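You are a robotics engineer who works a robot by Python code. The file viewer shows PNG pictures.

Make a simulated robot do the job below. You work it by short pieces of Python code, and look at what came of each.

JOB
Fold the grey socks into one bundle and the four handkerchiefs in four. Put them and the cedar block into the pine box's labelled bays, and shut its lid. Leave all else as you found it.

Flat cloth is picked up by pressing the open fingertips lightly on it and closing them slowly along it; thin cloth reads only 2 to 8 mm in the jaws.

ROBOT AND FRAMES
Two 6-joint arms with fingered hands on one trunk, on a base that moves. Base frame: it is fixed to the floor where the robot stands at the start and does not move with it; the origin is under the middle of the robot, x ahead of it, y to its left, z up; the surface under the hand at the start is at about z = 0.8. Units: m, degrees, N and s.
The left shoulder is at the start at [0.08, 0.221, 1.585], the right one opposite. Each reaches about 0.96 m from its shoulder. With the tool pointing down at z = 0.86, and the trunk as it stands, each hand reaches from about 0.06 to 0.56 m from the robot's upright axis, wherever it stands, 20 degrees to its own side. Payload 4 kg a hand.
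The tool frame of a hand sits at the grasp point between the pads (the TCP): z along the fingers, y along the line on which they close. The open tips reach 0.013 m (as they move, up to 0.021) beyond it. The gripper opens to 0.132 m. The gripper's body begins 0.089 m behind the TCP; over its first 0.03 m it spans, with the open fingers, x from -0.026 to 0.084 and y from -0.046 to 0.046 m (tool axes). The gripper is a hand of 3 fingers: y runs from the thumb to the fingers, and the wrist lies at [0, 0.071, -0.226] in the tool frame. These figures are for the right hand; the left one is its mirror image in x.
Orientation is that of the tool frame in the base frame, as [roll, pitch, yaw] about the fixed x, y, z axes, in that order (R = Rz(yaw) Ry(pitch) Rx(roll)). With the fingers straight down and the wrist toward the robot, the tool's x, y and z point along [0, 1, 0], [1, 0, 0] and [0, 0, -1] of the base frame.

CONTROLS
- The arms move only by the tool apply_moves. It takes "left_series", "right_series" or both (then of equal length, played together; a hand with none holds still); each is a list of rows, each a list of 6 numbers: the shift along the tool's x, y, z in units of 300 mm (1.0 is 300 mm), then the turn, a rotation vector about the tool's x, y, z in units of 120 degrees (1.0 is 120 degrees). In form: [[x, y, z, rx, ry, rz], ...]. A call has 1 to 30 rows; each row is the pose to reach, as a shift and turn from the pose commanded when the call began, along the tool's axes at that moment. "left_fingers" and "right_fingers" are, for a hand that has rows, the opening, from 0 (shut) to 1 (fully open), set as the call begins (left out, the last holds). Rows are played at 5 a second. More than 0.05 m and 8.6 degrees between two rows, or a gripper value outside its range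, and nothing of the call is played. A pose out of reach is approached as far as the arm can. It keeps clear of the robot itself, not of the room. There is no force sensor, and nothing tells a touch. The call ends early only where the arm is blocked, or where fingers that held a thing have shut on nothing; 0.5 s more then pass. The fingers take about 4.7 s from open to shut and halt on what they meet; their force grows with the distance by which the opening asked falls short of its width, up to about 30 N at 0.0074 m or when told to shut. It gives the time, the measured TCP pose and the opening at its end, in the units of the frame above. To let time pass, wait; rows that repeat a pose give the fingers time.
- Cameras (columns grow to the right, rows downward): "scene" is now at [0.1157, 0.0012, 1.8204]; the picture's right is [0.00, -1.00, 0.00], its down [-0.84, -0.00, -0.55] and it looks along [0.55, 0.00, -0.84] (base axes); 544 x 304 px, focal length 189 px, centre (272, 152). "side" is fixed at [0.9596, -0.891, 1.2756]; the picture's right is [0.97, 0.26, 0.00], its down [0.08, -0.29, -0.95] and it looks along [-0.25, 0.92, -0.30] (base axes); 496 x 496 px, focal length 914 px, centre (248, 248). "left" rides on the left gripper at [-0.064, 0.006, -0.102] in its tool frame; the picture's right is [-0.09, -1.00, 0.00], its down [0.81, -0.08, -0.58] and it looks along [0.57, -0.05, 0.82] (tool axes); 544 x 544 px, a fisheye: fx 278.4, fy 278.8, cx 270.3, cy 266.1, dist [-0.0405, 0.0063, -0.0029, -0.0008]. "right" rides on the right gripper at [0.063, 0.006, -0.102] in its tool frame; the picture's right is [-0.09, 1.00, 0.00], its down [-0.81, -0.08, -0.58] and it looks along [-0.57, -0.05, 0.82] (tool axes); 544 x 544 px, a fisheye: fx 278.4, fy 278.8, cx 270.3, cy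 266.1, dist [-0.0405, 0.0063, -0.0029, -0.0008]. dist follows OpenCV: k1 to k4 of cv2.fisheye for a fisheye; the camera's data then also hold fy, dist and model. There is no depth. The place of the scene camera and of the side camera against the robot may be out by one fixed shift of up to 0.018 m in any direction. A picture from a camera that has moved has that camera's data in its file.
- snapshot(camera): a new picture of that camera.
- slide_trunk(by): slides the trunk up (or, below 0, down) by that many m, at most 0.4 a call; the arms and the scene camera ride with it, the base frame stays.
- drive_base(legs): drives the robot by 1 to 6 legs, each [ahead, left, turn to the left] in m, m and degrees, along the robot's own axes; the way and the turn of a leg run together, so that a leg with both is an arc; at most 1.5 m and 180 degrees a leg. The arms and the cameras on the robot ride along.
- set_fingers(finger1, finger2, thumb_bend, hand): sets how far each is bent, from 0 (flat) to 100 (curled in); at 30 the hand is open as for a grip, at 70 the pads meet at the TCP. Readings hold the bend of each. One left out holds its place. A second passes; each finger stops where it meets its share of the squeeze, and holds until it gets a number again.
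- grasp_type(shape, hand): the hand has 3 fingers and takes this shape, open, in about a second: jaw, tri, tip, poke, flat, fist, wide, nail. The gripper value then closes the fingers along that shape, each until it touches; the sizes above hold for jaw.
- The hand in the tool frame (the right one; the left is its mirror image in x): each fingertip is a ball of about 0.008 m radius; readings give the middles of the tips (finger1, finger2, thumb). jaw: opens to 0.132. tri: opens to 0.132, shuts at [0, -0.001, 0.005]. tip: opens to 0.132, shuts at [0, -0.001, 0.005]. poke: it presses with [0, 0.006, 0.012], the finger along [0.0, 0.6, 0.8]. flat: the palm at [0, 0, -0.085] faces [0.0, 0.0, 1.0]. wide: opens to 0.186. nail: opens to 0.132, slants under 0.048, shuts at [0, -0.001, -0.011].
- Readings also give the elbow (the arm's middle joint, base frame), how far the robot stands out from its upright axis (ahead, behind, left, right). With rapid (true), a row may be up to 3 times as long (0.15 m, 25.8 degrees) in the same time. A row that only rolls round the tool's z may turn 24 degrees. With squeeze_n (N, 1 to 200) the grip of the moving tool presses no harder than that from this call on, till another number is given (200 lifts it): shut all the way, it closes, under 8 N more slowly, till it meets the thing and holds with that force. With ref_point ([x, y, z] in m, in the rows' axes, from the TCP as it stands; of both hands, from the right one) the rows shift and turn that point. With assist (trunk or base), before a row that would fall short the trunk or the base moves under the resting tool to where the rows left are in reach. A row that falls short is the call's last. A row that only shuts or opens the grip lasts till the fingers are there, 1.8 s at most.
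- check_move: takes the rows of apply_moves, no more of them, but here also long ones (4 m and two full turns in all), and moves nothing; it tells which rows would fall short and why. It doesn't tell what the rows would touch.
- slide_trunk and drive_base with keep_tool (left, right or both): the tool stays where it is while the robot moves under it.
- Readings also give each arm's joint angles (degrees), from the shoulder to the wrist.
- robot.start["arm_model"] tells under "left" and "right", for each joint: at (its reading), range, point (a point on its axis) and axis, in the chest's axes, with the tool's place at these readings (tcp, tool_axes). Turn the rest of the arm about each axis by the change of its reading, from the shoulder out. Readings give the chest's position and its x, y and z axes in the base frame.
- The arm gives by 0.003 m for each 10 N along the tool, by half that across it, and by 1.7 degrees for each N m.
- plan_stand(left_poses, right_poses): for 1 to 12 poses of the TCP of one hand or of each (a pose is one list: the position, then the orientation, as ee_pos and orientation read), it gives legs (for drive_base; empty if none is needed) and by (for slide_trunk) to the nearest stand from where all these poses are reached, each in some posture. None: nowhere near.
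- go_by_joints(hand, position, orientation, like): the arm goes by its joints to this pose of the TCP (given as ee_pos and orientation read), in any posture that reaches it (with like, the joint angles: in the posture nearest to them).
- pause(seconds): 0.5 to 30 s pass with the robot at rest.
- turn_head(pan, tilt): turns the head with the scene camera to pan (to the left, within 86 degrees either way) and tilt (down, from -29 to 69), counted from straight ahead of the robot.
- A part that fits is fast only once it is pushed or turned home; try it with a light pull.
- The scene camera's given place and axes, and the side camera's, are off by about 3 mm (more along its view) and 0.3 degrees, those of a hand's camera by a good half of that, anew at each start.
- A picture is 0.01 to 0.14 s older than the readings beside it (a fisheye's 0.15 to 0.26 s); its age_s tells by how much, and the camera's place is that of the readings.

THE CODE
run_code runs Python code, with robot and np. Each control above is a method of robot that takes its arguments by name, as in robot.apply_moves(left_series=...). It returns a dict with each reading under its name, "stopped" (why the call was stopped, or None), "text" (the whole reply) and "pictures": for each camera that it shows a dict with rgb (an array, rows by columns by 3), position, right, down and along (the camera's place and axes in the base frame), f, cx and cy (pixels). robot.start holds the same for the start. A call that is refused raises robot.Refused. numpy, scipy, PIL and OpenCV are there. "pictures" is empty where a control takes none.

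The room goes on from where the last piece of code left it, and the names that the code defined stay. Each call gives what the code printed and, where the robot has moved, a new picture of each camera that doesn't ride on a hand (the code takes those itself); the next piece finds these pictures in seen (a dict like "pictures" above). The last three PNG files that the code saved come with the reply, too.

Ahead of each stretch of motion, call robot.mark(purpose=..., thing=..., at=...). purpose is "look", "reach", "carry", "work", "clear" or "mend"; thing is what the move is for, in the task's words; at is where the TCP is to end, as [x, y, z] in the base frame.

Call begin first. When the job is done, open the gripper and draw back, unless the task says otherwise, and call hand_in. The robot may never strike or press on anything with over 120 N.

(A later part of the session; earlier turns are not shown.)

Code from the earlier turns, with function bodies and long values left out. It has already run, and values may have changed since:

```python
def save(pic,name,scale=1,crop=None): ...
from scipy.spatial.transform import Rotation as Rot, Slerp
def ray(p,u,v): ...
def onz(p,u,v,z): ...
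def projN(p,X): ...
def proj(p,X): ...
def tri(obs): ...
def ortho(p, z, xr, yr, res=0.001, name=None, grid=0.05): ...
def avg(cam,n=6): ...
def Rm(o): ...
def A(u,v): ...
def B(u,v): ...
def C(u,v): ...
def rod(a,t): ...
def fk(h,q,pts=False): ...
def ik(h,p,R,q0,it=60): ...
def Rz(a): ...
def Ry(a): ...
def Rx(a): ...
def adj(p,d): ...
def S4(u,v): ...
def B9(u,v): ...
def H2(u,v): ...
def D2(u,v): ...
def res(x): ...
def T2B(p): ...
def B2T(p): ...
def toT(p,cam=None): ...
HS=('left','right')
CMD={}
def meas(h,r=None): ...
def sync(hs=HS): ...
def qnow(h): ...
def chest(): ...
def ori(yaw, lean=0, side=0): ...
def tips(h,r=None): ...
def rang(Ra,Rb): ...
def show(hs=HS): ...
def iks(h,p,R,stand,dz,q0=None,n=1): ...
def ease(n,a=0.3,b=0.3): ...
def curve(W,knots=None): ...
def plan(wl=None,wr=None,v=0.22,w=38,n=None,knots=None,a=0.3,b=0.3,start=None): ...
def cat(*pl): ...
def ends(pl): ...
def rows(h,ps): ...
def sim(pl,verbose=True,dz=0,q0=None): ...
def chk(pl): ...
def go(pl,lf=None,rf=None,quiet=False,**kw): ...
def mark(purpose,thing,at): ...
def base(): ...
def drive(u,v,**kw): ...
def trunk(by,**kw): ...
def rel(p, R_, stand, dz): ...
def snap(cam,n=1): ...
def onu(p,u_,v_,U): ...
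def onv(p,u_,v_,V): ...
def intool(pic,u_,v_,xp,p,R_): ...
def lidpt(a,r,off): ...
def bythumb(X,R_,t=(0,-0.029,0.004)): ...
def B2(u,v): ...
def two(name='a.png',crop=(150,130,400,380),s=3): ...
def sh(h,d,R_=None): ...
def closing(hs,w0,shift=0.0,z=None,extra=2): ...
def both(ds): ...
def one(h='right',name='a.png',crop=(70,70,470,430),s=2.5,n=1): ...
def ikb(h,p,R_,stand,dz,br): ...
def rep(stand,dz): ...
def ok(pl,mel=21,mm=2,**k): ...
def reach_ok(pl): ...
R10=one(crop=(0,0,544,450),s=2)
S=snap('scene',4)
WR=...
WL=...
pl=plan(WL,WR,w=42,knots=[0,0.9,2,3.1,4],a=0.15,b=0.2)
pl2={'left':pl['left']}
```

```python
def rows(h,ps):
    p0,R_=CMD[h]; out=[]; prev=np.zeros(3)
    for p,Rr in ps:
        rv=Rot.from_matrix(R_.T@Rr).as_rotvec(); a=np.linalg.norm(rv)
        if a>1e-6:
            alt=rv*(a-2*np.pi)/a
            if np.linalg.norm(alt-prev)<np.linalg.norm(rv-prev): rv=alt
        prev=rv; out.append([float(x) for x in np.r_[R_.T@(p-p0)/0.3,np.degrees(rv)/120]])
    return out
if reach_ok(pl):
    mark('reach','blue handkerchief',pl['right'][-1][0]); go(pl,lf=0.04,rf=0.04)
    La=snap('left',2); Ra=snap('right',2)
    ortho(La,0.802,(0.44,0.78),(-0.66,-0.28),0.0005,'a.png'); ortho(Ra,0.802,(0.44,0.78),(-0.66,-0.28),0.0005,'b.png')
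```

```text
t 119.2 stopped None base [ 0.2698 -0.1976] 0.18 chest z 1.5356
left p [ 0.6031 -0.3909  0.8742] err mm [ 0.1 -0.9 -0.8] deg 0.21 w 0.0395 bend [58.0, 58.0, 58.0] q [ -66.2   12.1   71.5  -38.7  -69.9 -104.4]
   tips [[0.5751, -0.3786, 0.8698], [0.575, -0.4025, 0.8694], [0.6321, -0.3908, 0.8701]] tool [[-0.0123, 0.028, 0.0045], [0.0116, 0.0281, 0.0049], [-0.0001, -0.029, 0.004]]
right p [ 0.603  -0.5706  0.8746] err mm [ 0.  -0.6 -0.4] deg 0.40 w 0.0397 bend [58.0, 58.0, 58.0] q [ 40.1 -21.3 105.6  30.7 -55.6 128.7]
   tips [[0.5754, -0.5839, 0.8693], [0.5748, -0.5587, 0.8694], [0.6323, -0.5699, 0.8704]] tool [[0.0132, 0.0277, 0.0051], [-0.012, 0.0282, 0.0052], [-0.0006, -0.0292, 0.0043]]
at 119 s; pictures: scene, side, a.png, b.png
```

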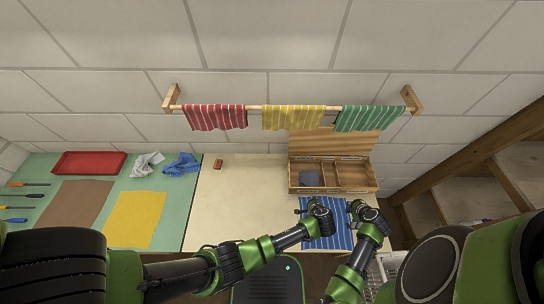

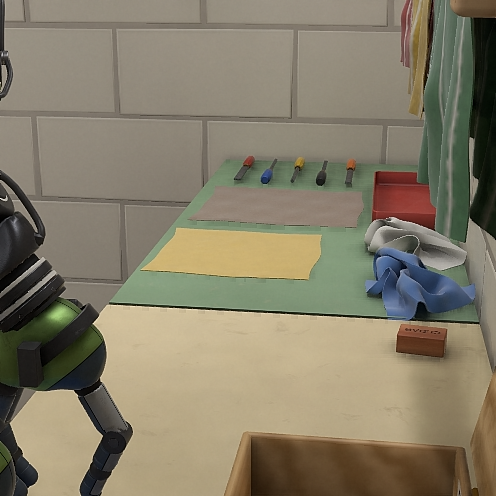

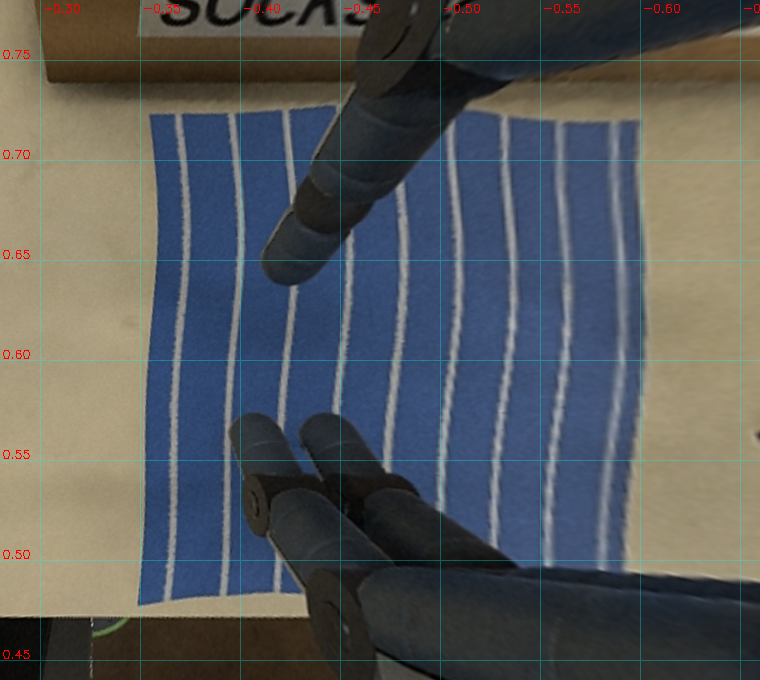

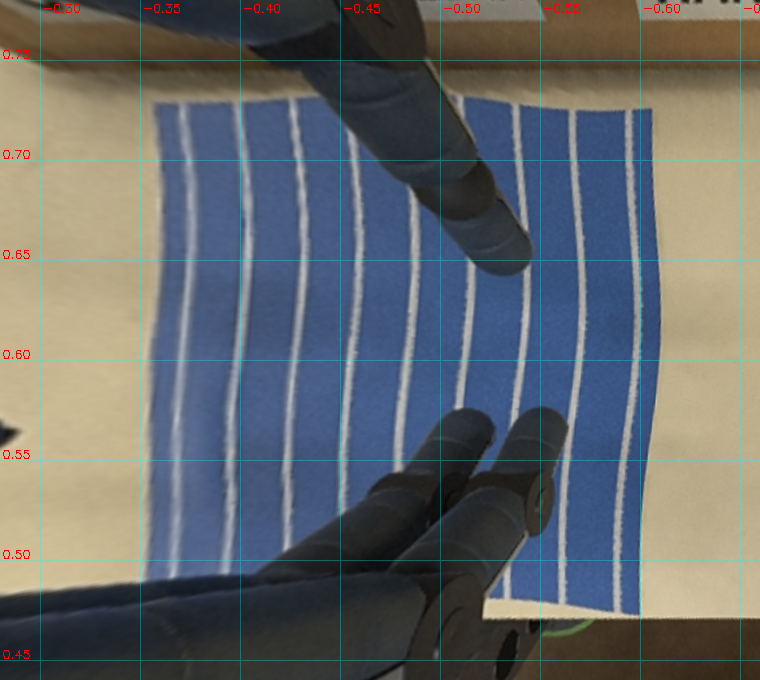

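```python
pl=plan([(np.array([0.602,-0.3895,0.84]),ori(-180)),(np.array([0.602,-0.3895,0.8136]),ori(-180))],[(np.array([0.600,-0.571,0.84]),ori(-180)),(np.array([0.600,-0.571,0.8136]),ori(-180))],v=0.08,b=0.6)
if reach_ok(pl):
    mark('reach','blue handkerchief',pl['right'][-1][0]); go(pl)
    gv=[meas(h)[0][2]-CMD[h][0][2] for h in HS]; print('give',gv)
    if min(gv)>0.0006:
        mark('work','blue handkerchief',pl['right'][-1][0]); go(closing(HS,0.04,0,extra=1),lf=0,rf=0)
    two(crop=(50,50,500,450),s=1.7);
```

```text
t 120.9 stopped None base [ 0.2698 -0.1976] 0.18 chest z 1.5358
left p [ 0.6021 -0.3904  0.8149] err mm [ 0.1 -0.9  1.3] deg 0.13 w 0.0405 bend [58.0, 58.0, 58.0] q [-66.3  15.7  55.8 -42.5 -60.8 -95.6]
   tips [[0.5741, -0.3781, 0.8104], [0.5741, -0.402, 0.81], [0.6311, -0.3902, 0.811]] tool [[-0.0123, 0.028, 0.0045], [0.0116, 0.0281, 0.0049], [-0.0001, -0.029, 0.004]]
right p [ 0.5998 -0.5713  0.8147] err mm [-0.2 -0.3  1.1] deg 0.40 w 0.0401 bend [58.0, 58.0, 58.0] q [ 40.7 -18.8  93.2  35.1 -47.7 121.3]
   tips [[0.5722, -0.5845, 0.8094], [0.5716, -0.5593, 0.8095], [0.6291, -0.5705, 0.8105]] tool [[0.0132, 0.0277, 0.0051], [-0.012, 0.0282, 0.0052], [-0.0006, -0.0292, 0.0043]]
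give [np.float64(0.0012999999999997458), np.float64(0.0010999999999998789)]
t 125.1 stopped None base [ 0.2698 -0.1976] 0.18 chest z 1.5356
left p [ 0.6022 -0.3916  0.8147] err mm [ 0.2 -2.1  1.1] deg 0.21 w 0.0 bend [72.0, 72.0, 70.0] q [-66.3  15.8  55.8 -42.4 -60.6 -95.6]
   tips [[0.5989, -0.379, 0.8095], [0.599, -0.4031, 0.8095], [0.6077, -0.3917, 0.8107]] tool [[-0.0126, 0.0033, 0.0052], [0.0115, 0.0032, 0.0052], [0.0001, -0.0055, 0.004]]
right p [ 0.6    -0.5709  0.8149] err mm [-0.   0.1  1.3] deg 0.53 w 0.0 bend [71.0, 71.0, 70.0] q [ 40.7 -18.8  93.3  35.3 -47.8 121.3]
   tips [[0.5953, -0.583, 0.8108], [0.5947, -0.5589, 0.8095], [0.6052, -0.5708, 0.8117]] tool [[0.0121, 0.0048, 0.004], [-0.0119, 0.0053, 0.0055], [0.0, -0.0052, 0.0032]]
at 125 s; pictures: scene, side, a.png
```

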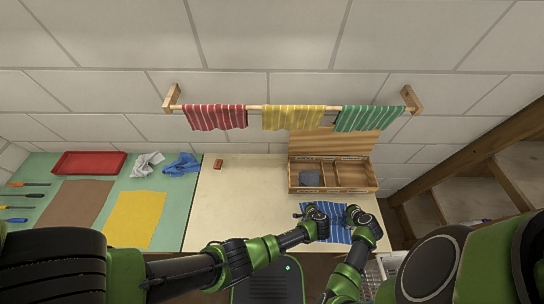

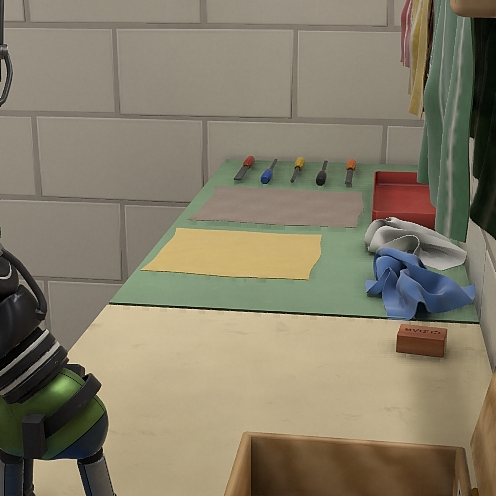

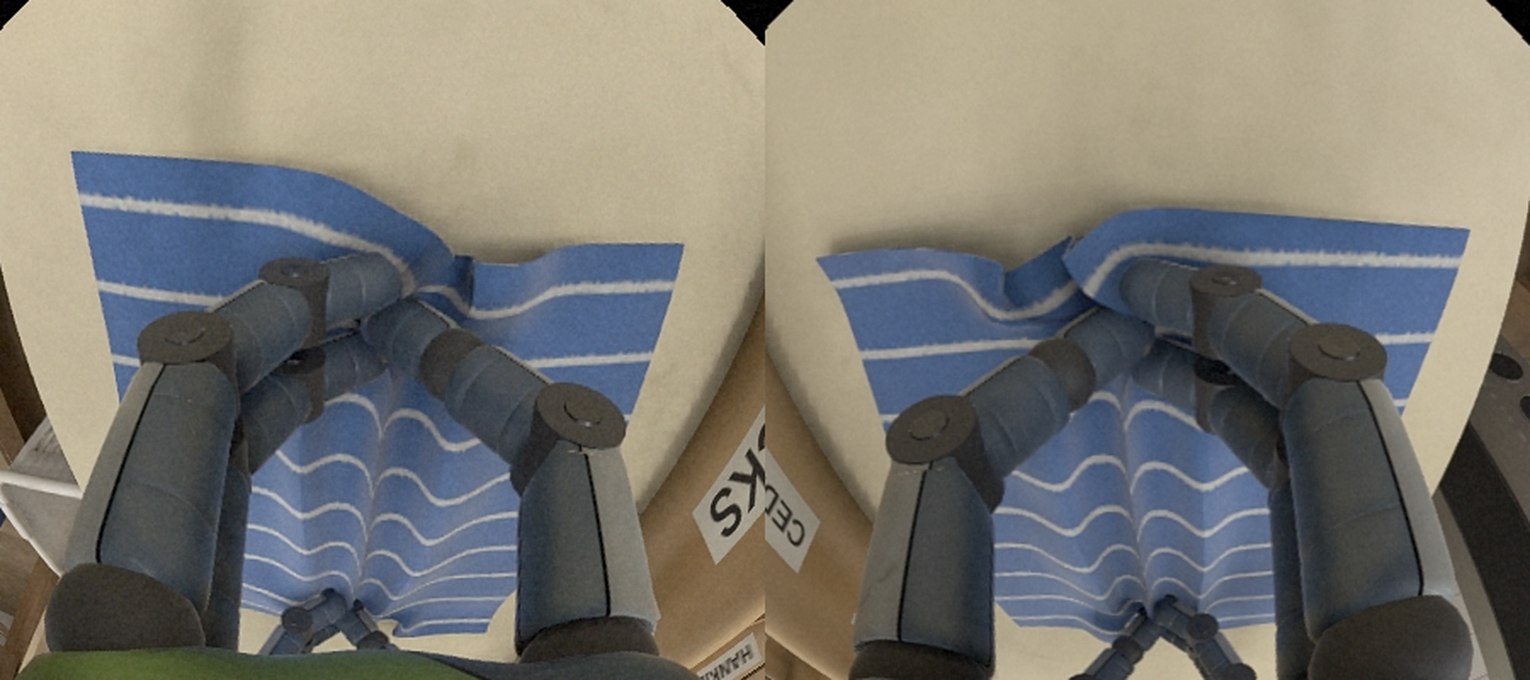

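```python
G0={h:CMD[h] for h in HS}
pl=plan(*both([(0.003,0,0.04),(0.03,0,0.10),(0.075,0,0.122)]),v=0.10)
if reach_ok(pl):
    mark('work','blue handkerchief',pl['right'][-1][0]); go(pl)
    two(crop=(50,50,500,450),s=1.7); S=snap('scene',2); save(S,'c.png',9,(280,170,390,260)); D=snap('side',2); save(D,'b.png',4,(80,300,300,496))
```

```text
t 127.8 stopped None base [ 0.2698 -0.1976] 0.18 chest z 1.5356
left p [ 0.6765 -0.3905  0.9351] err mm [-0.5 -1.  -0.5] deg 0.16 w 0.0 bend [72.0, 72.0, 70.0] q [ -58.4   16.2   76.   -35.3  -72.1 -116.5]
   tips [[0.6732, -0.3779, 0.9299], [0.6734, -0.402, 0.9299], [0.6824, -0.3909, 0.9317]] tool [[-0.0126, 0.0033, 0.0052], [0.0115, 0.0032, 0.0052], [0.0004, -0.0059, 0.0034]]
right p [ 0.6749 -0.5713  0.9347] err mm [-0.1 -0.3 -0.9] deg 0.48 w 0.0 bend [71.0, 71.0, 70.0] q [ 31.3 -13.4 109.5  22.6 -62.3 144.2]
   tips [[0.6701, -0.5834, 0.9306], [0.6695, -0.5594, 0.9293], [0.6801, -0.5713, 0.9315]] tool [[0.0121, 0.0048, 0.004], [-0.0119, 0.0053, 0.0055], [0.0, -0.0052, 0.0032]]
at 128 s; pictures: scene, side, a.png, c.png, b.png
```

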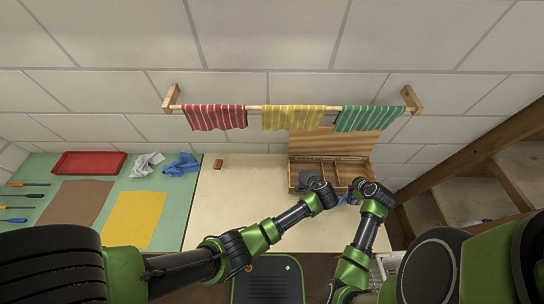

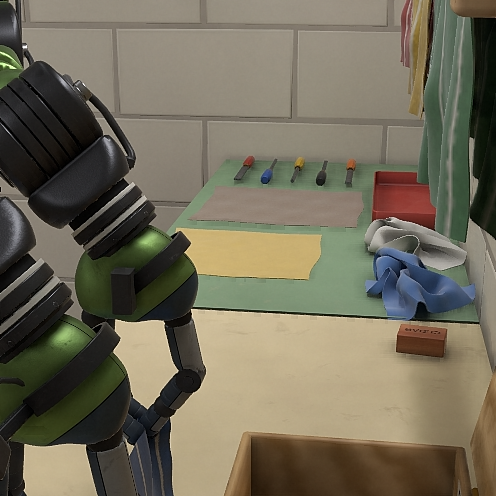

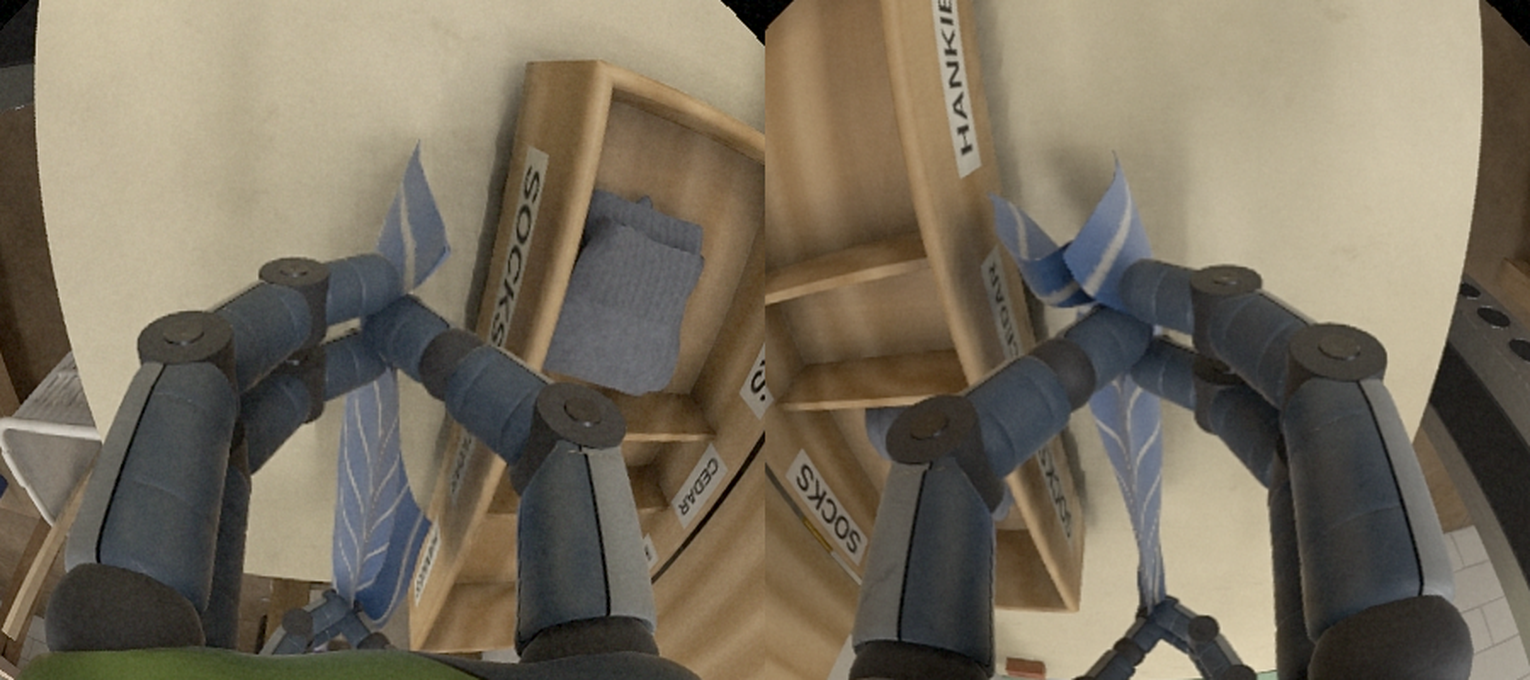

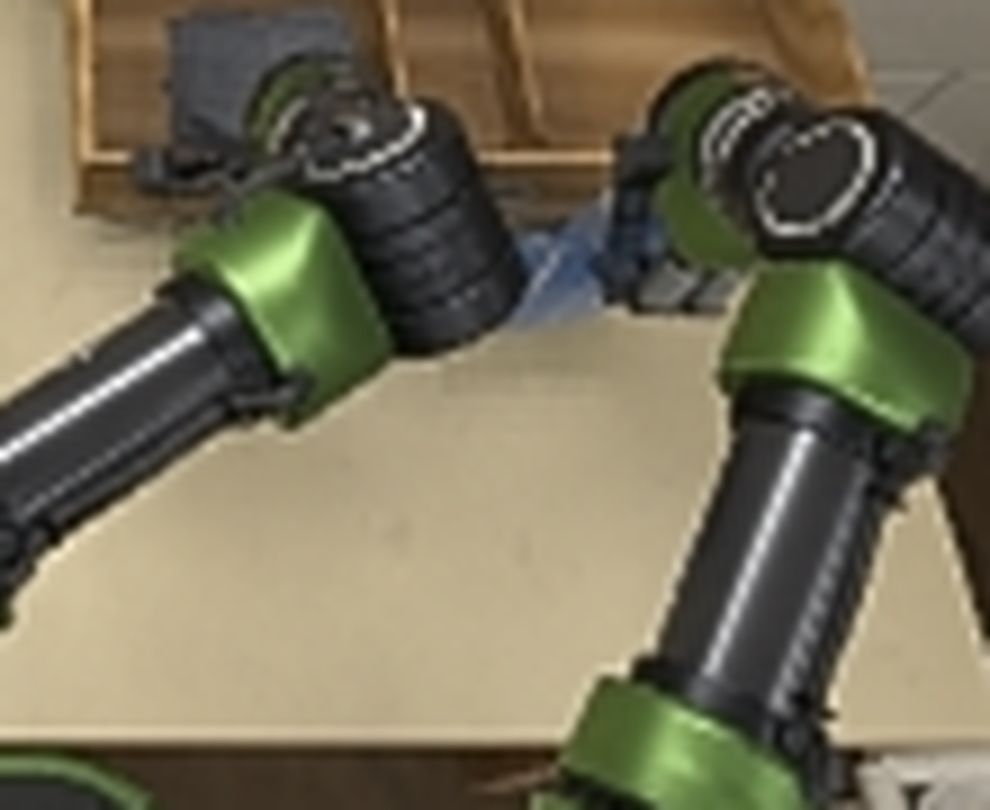

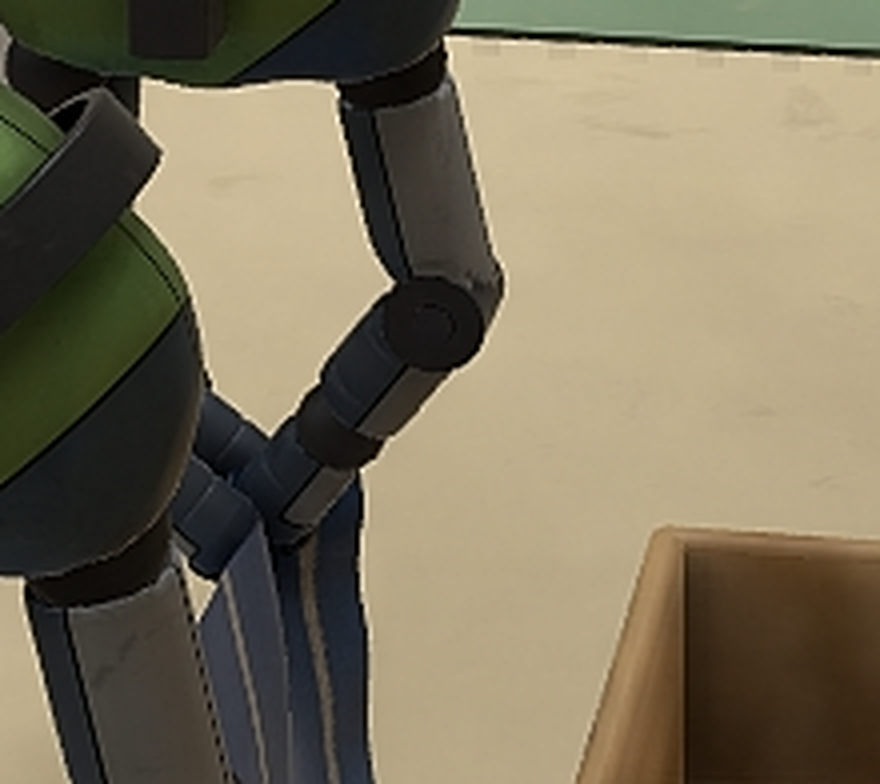

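```python
def laypath(us,zs,leans,vs=None,yaws=(-180,-180),sides=(0,0),du=(0,0)):
    out=[]
    for k,h in enumerate(HS):
        V=CMD[h][0][1] if vs is None else vs[k]
        out.append([(np.array([u+du[k],V,z]),ori(yaws[k],l,sides[k])) for u,z,l in zip(us,zs,leans)])
    return out
pl=plan(*laypath((0.672,0.64,0.595,0.562),(0.908,0.886,0.852,0.822),(2,6,12,18),du=(0.001,-0.001)),v=0.08)
ok(pl)
if reach_ok(pl):
    mark('work','blue handkerchief',pl['right'][-1][0]); go(pl)
    La,Ra=two(crop=(0,50,544,450),s=1.4)
    ortho(La,0.803,(0.44,0.78),(-0.66,-0.28),0.0005,'b.png'); ortho(Ra,0.803,(0.44,0.78),(-0.66,-0.28),0.0005,'c.png')
```

```text
sim left n 16 margin 28 (15, array([-79.,  12.,  57., -62., -70., -76.])) max joint step 4 err 0.0000 end [-79.  12.  57. -62. -70. -76.]
sim right n 16 margin 27 (0, array([ 30., -13., 109.,  22., -62., 145.])) max joint step 7 err 0.0001 end [ 63. -26.  93.  66. -56.  82.]
CHECK: right hand would fall short: row 10, 11, 12, 13, 14, 15, 16 (row 10: the arm would meet the robot's body; short by 0.006 m and 1.0 degrees; another posture of the arm reaches the last pose; with assist the robot looks for a place from which the rows are in reach)
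left fingertips at the last pose, as now bent (base frame): [[0.602, -0.309, 0.815], [0.605, -0.333, 0.815], [0.612, -0.32, 0.82]]
right fingertips at the last pose, as now bent (base frame): [[0.622, -0.514, 0.815], [0.62, -0.491, 0.815], [0.63, -0.501, 0.819]]
at 128 s; pictures: scene, side
```

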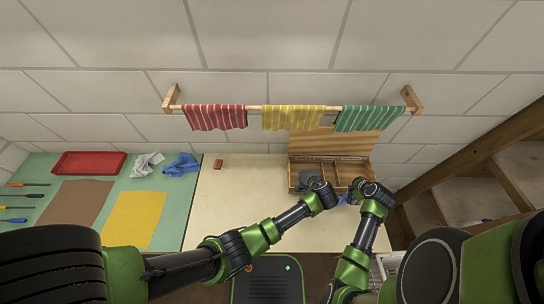

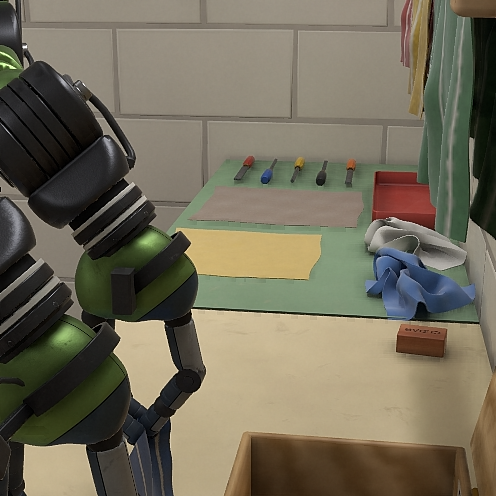

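```python
for ue,le in ((0.578,6),(0.578,0),(0.585,0)):
    pl=plan(*laypath((0.684,0.655,ue+0.034,ue),(0.908,0.886,0.852,0.821),(0,le*.3,le*.7,le),du=(0.001,-0.001)),v=0.08)
    if reach_ok(pl): print(ue,le); break
else: pl=None
if pl:
    mark('work','blue handkerchief',pl['right'][-1][0]); go(pl)
    La,Ra=two(crop=(0,50,544,450),s=1.4)
    ortho(La,0.803,(0.44,0.78),(-0.66,-0.28),0.0005,'b.png'); ortho(Ra,0.803,(0.44,0.78),(-0.66,-0.28),0.0005,'c.png')
```

```text
0.578 6
t 132.2 stopped None base [ 0.2698 -0.1976] 0.18 chest z 1.5356
left p [ 0.5787 -0.3901  0.8204] err mm [-0.3 -0.6 -0.6] deg 0.24 w 0.0 bend [72.0, 72.0, 70.0] q [-72.1  12.8  59.4 -49.3 -65.1 -88.9]
   tips [[0.576, -0.3775, 0.8149], [0.5761, -0.4016, 0.8148], [0.5849, -0.3905, 0.8176]] tool [[-0.0126, 0.0033, 0.0052], [0.0115, 0.0032, 0.0052], [0.0004, -0.0059, 0.0034]]
right p [ 0.5769 -0.5713  0.8202] err mm [-0.1 -0.3 -0.8] deg 0.29 w 0.0 bend [71.0, 71.0, 70.0] q [ 49.  -23.2  95.9  46.1 -49.1 107. ]
   tips [[0.5726, -0.5834, 0.8157], [0.5721, -0.5594, 0.8142], [0.5824, -0.5712, 0.8176]] tool [[0.0121, 0.0048, 0.004], [-0.0119, 0.0053, 0.0055], [0.0, -0.0052, 0.0032]]
at 132 s; pictures: scene, side, a.png, b.png, c.png
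```

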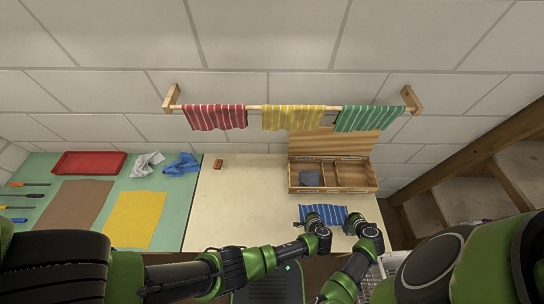

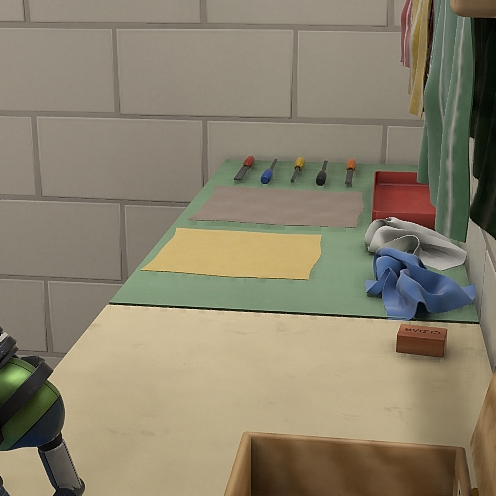

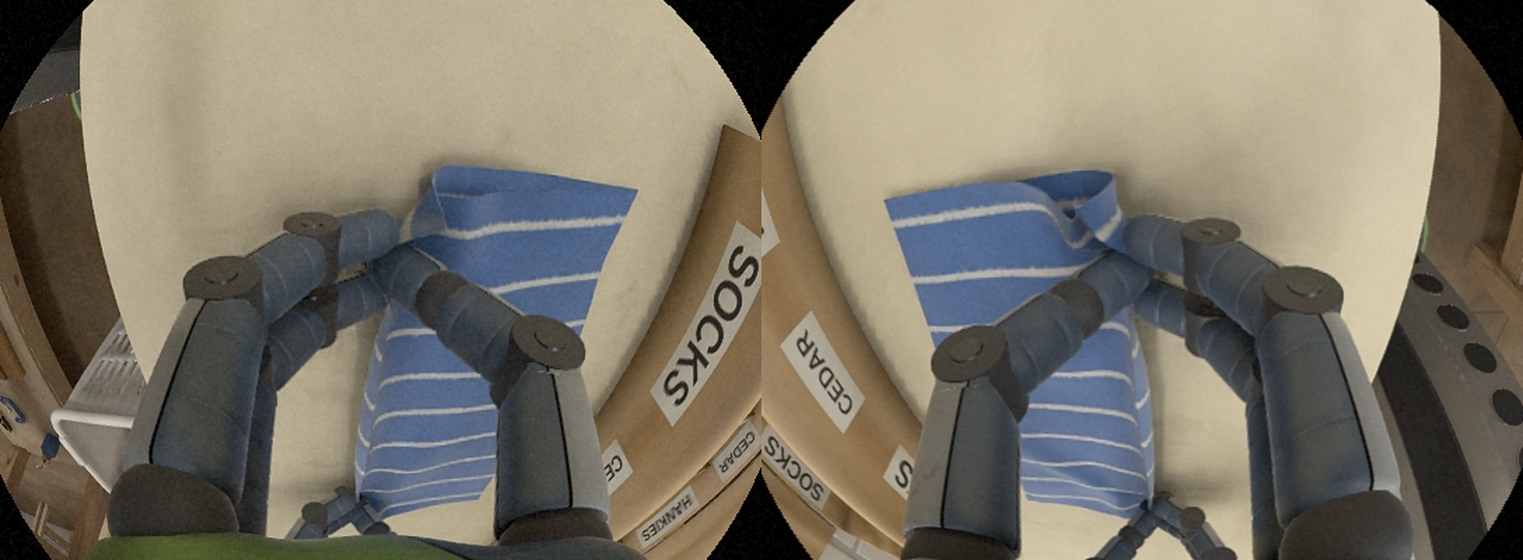

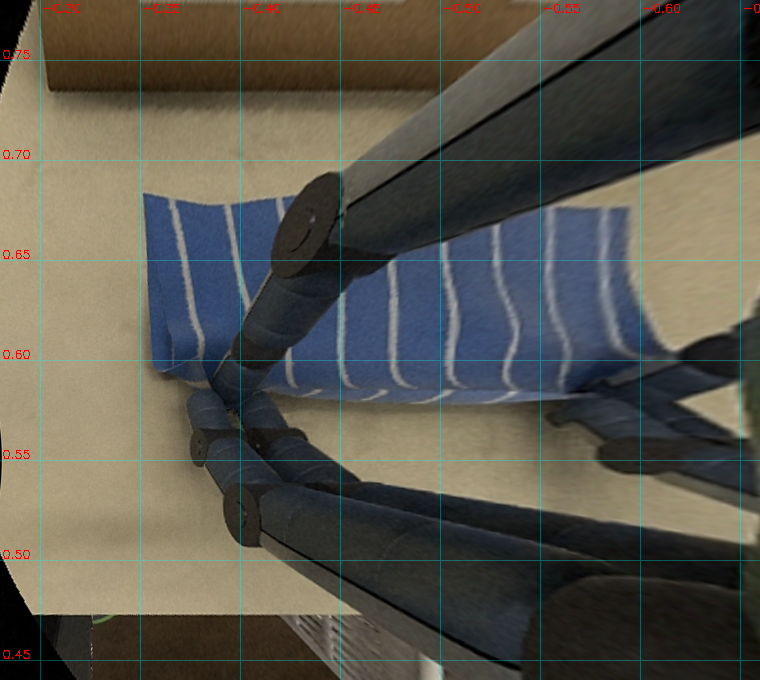

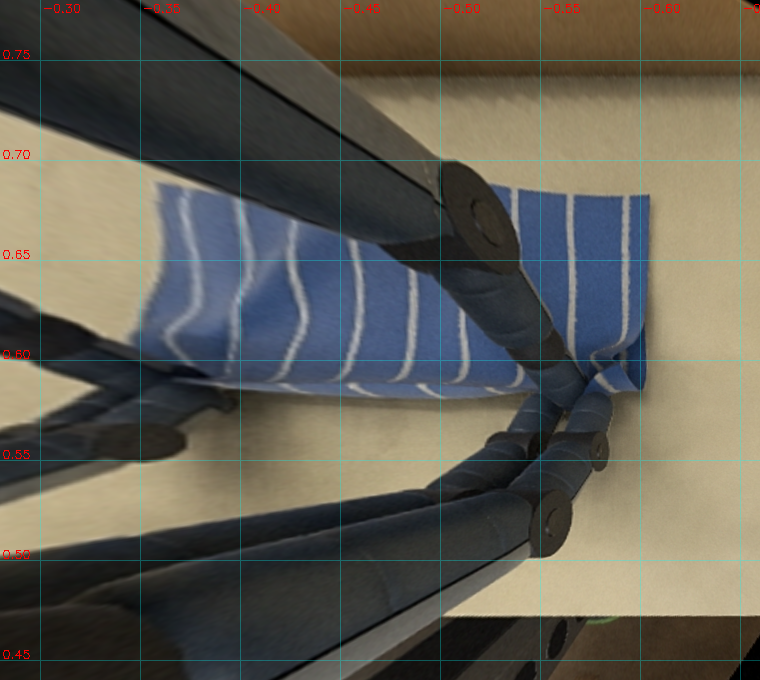

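```python
hold={h:[CMD[h]]*3 for h in HS}
pl=cat(hold,plan([sh('left',[-0.004,0,0.03]),(np.array([0.60,-0.33,0.90]),ori(-180,4)),(np.array([0.63,-0.25,0.96]),ori(-180,5))],
                 [sh('right',[-0.002,0,0.03]),(np.array([0.605,-0.535,0.875]),ori(-140,2)),(np.array([0.628,-0.48,0.875]),ori(-90))],v=0.15,w=42,a=0.3))
ok(pl)
if reach_ok(pl):
    mark('reach','blue handkerchief',pl['right'][-1][0]); go(pl,lf=0.03,rf=0.035)
    Ra=one(crop=(0,50,544,450),s=2,n=2); La=snap('left',2)
    ortho(La,0.803,(0.5,0.75),(-0.66,-0.28),0.0004,'b.png'); ortho(Ra,0.803,(0.5,0.75),(-0.66,-0.28),0.0004,'c.png')
```

```text
sim left n 23 margin 35 (6, array([-72.,  10.,  67., -47., -69., -94.])) max joint step 4 err 0.0001 end [ -55.   -7.  107.  -37.  -73. -123.]
sim right n 23 margin 12 (22, array([  25.,  -10.,   97.,   37., -103.,   68.])) max joint step 5 err 0.0001 end [  25.  -10.   97.   37. -103.   68.]
CHECK: right hand would fall short: row 4, 5, 6, 7, 8, 9 (row 4: the arm would meet the robot's body; short by 0.005 m and 0.0 degrees; another posture of the arm reaches the last pose; with assist the robot looks for a place from which the rows are in reach)
left fingertips at the last pose, as now bent (base frame): [[0.651, -0.163, 0.954], [0.654, -0.187, 0.954], [0.661, -0.174, 0.957]]
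right fingertips at the last pose, as now bent (base frame): [[0.692, -0.407, 0.87], [0.669, -0.41, 0.869], [0.679, -0.399, 0.871]]
at 132 s; pictures: scene, side
```

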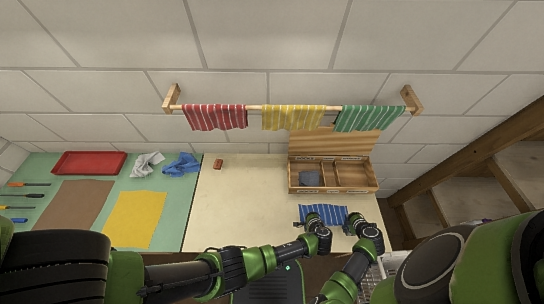

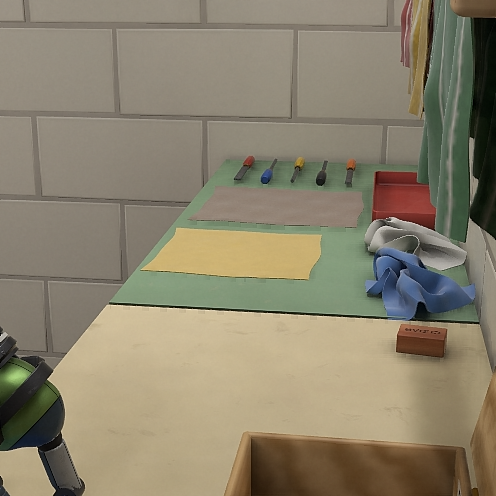

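```python
pl=cat(hold,plan([sh('left',[-0.004,0,0.03]),(np.array([0.60,-0.33,0.90]),ori(-180,4)),(np.array([0.63,-0.25,0.96]),ori(-180,5))],
                 [sh('right',[0.0,0,0.03],ori(-174,0)),(np.array([0.608,-0.535,0.875]),ori(-135,0)),(np.array([0.628,-0.48,0.875]),ori(-90))],v=0.15,w=42,a=0.3))
if reach_ok(pl):
    mark('reach','blue handkerchief',pl['right'][-1][0]); go(pl,lf=0.03,rf=0.035)
    Ra=one(crop=(0,50,544,450),s=2,n=2); La=snap('left',2)
    ortho(La,0.803,(0.5,0.75),(-0.66,-0.28),0.0004,'b.png'); ortho(Ra,0.803,(0.5,0.75),(-0.66,-0.28),0.0004,'c.png')
```

```text
t 136.9 stopped None base [ 0.2698 -0.1976] 0.18 chest z 1.5356
left p [ 0.6304 -0.2504  0.9592] err mm [ 0.4 -0.4 -0.8] deg 0.18 w 0.0296 bend [61.0, 61.0, 61.0] q [ -55.3   -7.5  107.1  -37.3  -73.8 -122.3]
   tips [[0.6081, -0.2385, 0.9521], [0.6081, -0.2625, 0.953], [0.6554, -0.2506, 0.9577]] tool [[-0.012, 0.0228, 0.0051], [0.012, 0.0228, 0.0042], [0.0003, -0.0248, 0.0037]]
right p [ 0.6282 -0.4803  0.8744] err mm [ 0.2 -0.3 -0.6] deg 0.08 w 0.0357 bend [59.0, 59.0, 59.0] q [  25.4  -10.7   97.1   36.6 -103.1   67.6]
   tips [[0.6397, -0.5068, 0.8686], [0.6165, -0.5063, 0.87], [0.6282, -0.4532, 0.8697]] tool [[0.0115, 0.0265, 0.0058], [-0.0117, 0.0259, 0.0044], [0.0001, -0.0271, 0.0047]]
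at 137 s; pictures: scene, side, a.png, b.png, c.png
```

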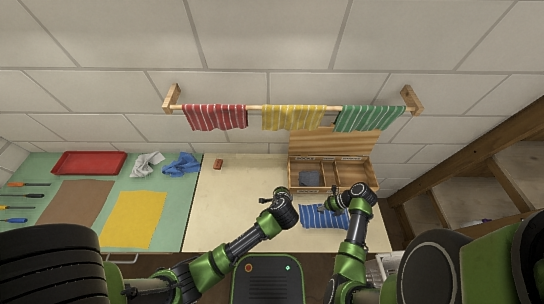

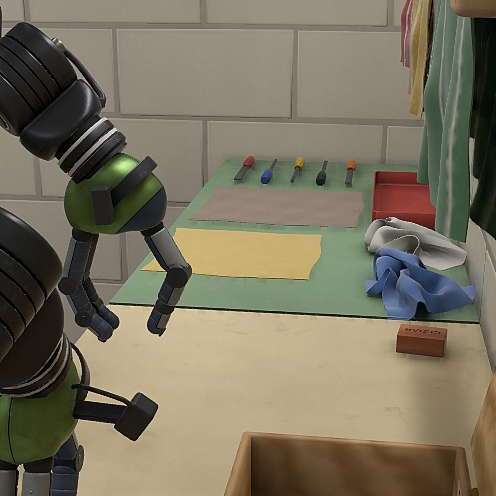

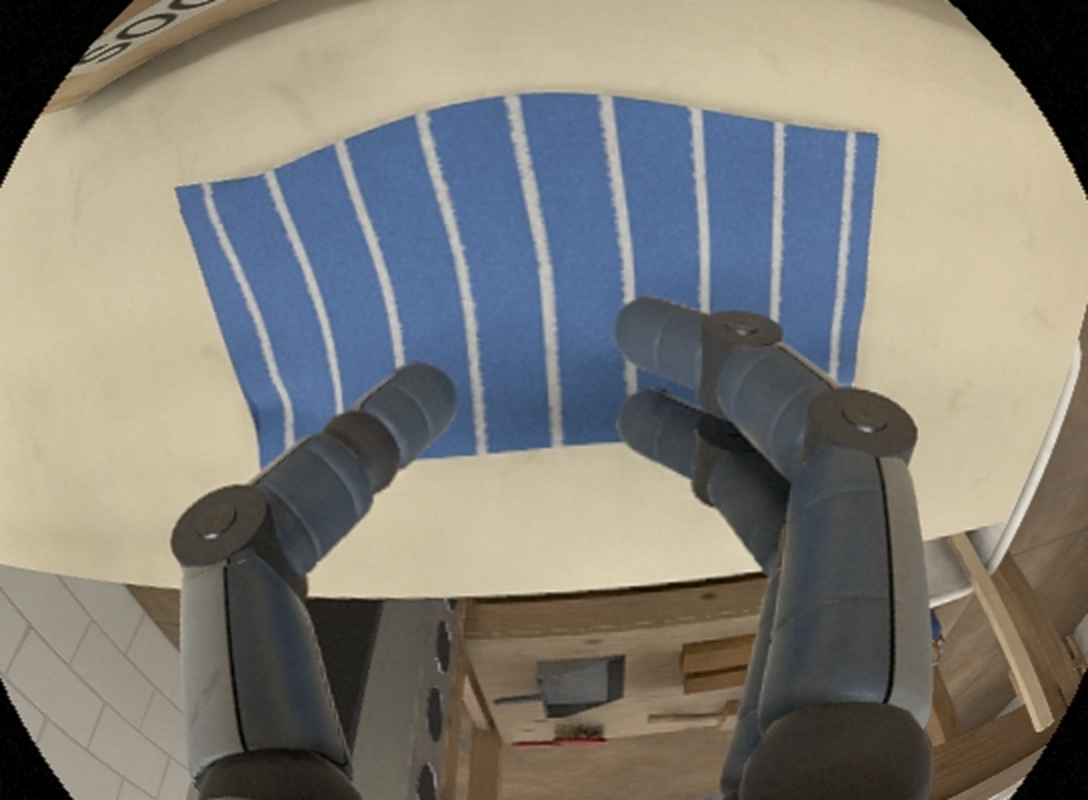

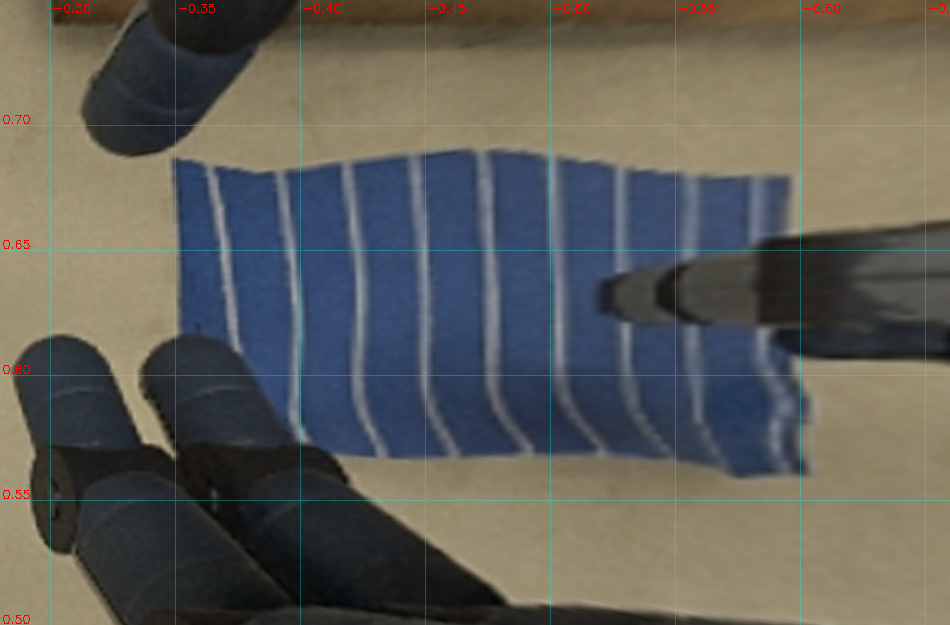

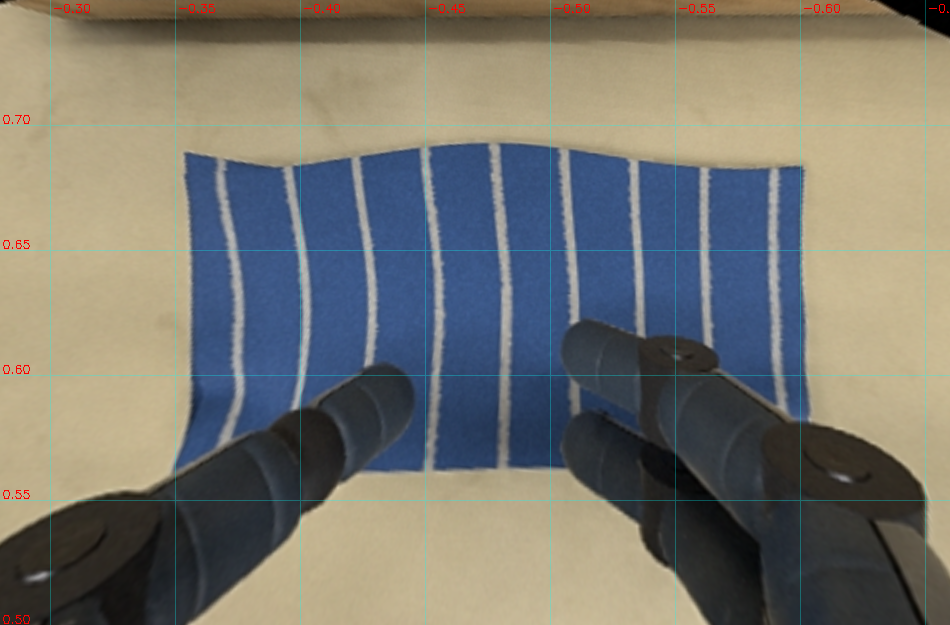

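```python
pl=plan(wr=[(np.array([0.629,-0.4785,0.84]),ori(-90)),(np.array([0.629,-0.4785,0.8143]),ori(-90))],v=0.08,b=0.6)
if reach_ok(pl):
    mark('reach','blue handkerchief',pl['right'][-1][0]); go(pl,rf=0.042)
    gv=meas('right')[0][2]-CMD['right'][0][2]; print('give',gv)
    if gv>0.0006:
        mark('work','blue handkerchief',pl['right'][-1][0]); go(closing(['right'],0.042,0,extra=1),rf=0)
    one(crop=(0,50,544,450),s=2); La=snap('left',2); save(La,'b.png',4,(170,200,400,400))
```

```text
t 138.6 stopped None base [ 0.2698 -0.1976] 0.18 chest z 1.5357
right p [ 0.6291 -0.4786  0.8153] err mm [ 0.1 -0.1  1. ] deg 0.14 w 0.0416 bend [58.0, 58.0, 57.0] q [ 25.   -8.3  84.6  35.7 -94.6  62. ]
   tips [[0.6416, -0.5066, 0.8105], [0.6173, -0.5069, 0.8105], [0.629, -0.4491, 0.8108]] tool [[0.0125, 0.0279, 0.0049], [-0.0118, 0.0283, 0.0048], [-0.0001, -0.0295, 0.0044]]
give 0.0009999999999998899
t 143.0 stopped None base [ 0.2698 -0.1976] 0.18 chest z 1.5356
right p [ 0.6293 -0.4789  0.8152] err mm [ 0.3 -0.4  0.9] deg 0.20 w 0.0013 bend [72.0, 72.0, 68.0] q [ 25.1  -8.3  84.6  35.8 -94.6  61.9]
   tips [[0.6411, -0.4809, 0.8107], [0.6173, -0.4815, 0.811], [0.6294, -0.4687, 0.8138]] tool [[0.0118, 0.002, 0.0045], [-0.012, 0.0026, 0.0042], [0.0001, -0.0102, 0.0014]]
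at 143 s; pictures: scene, side, a.png, b.png
```

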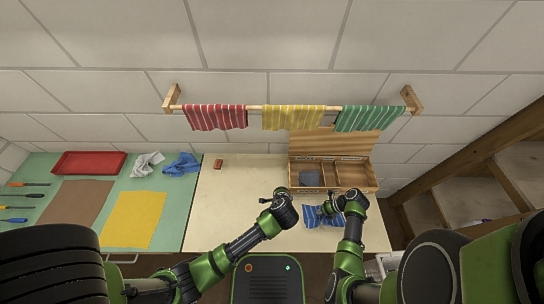

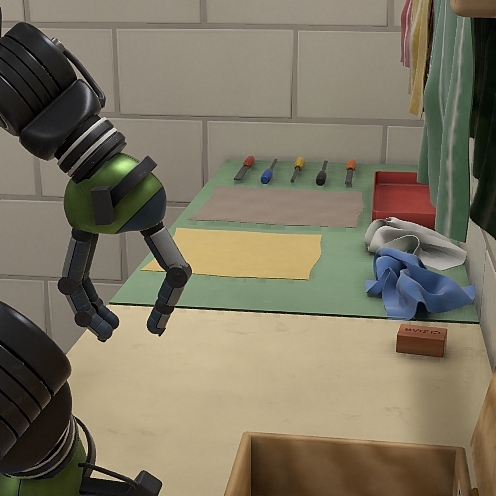

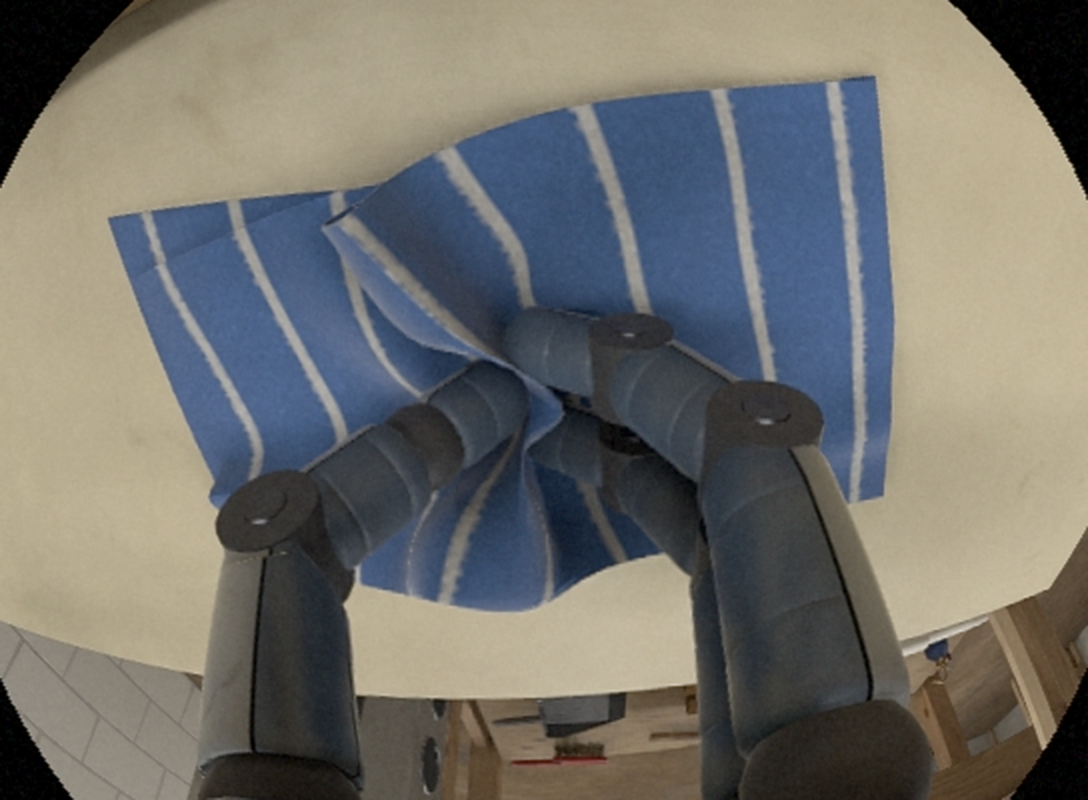

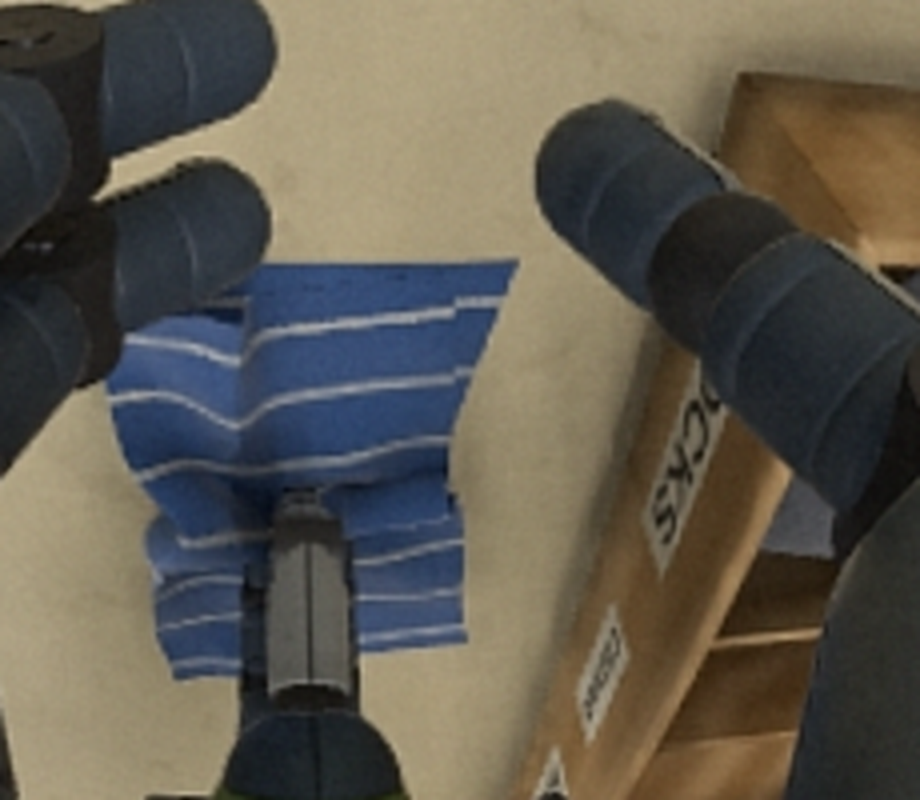

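```python
pl=plan(wr=[(np.array([0.63,-0.48,0.87]),ori(-90,0,-2)),(np.array([0.645,-0.50,0.935]),ori(-90,4,-8)),(np.array([0.68,-0.56,0.975]),ori(-90,8,-12))],v=0.12)
ok(pl)
if reach_ok(pl):
    mark('carry','blue handkerchief',pl['right'][-1][0]); go(pl)
    one(crop=(0,50,544,450),s=2); La=snap('left',2); save(La,'b.png',5,(200,300,400,460)); S=snap('scene',2); save(S,'c.png',9,(290,160,400,250))
```

```text
sim right n 12 margin 5 (11, array([  28.,   -6.,  110.,   30., -110.,   67.])) max joint step 5 err 0.0000 end [  28.   -6.  110.   30. -110.   67.]
t 145.9 stopped None base [ 0.2698 -0.1976] 0.18 chest z 1.5356
right p [ 0.6796 -0.5606  0.975 ] err mm [-0.4 -0.6 -0. ] deg 0.18 w 0.0009 bend [72.0, 72.0, 68.0] q [  29.    -6.   110.8   29.8 -110.6   66.6]
   tips [[0.692, -0.5631, 0.9727], [0.6684, -0.5644, 0.9698], [0.6799, -0.5509, 0.9716]] tool [[0.0118, 0.002, 0.0045], [-0.012, 0.0026, 0.0042], [0.0001, -0.0102, 0.0014]]
at 147 s; pictures: scene, side, a.png, b.png, c.png
```

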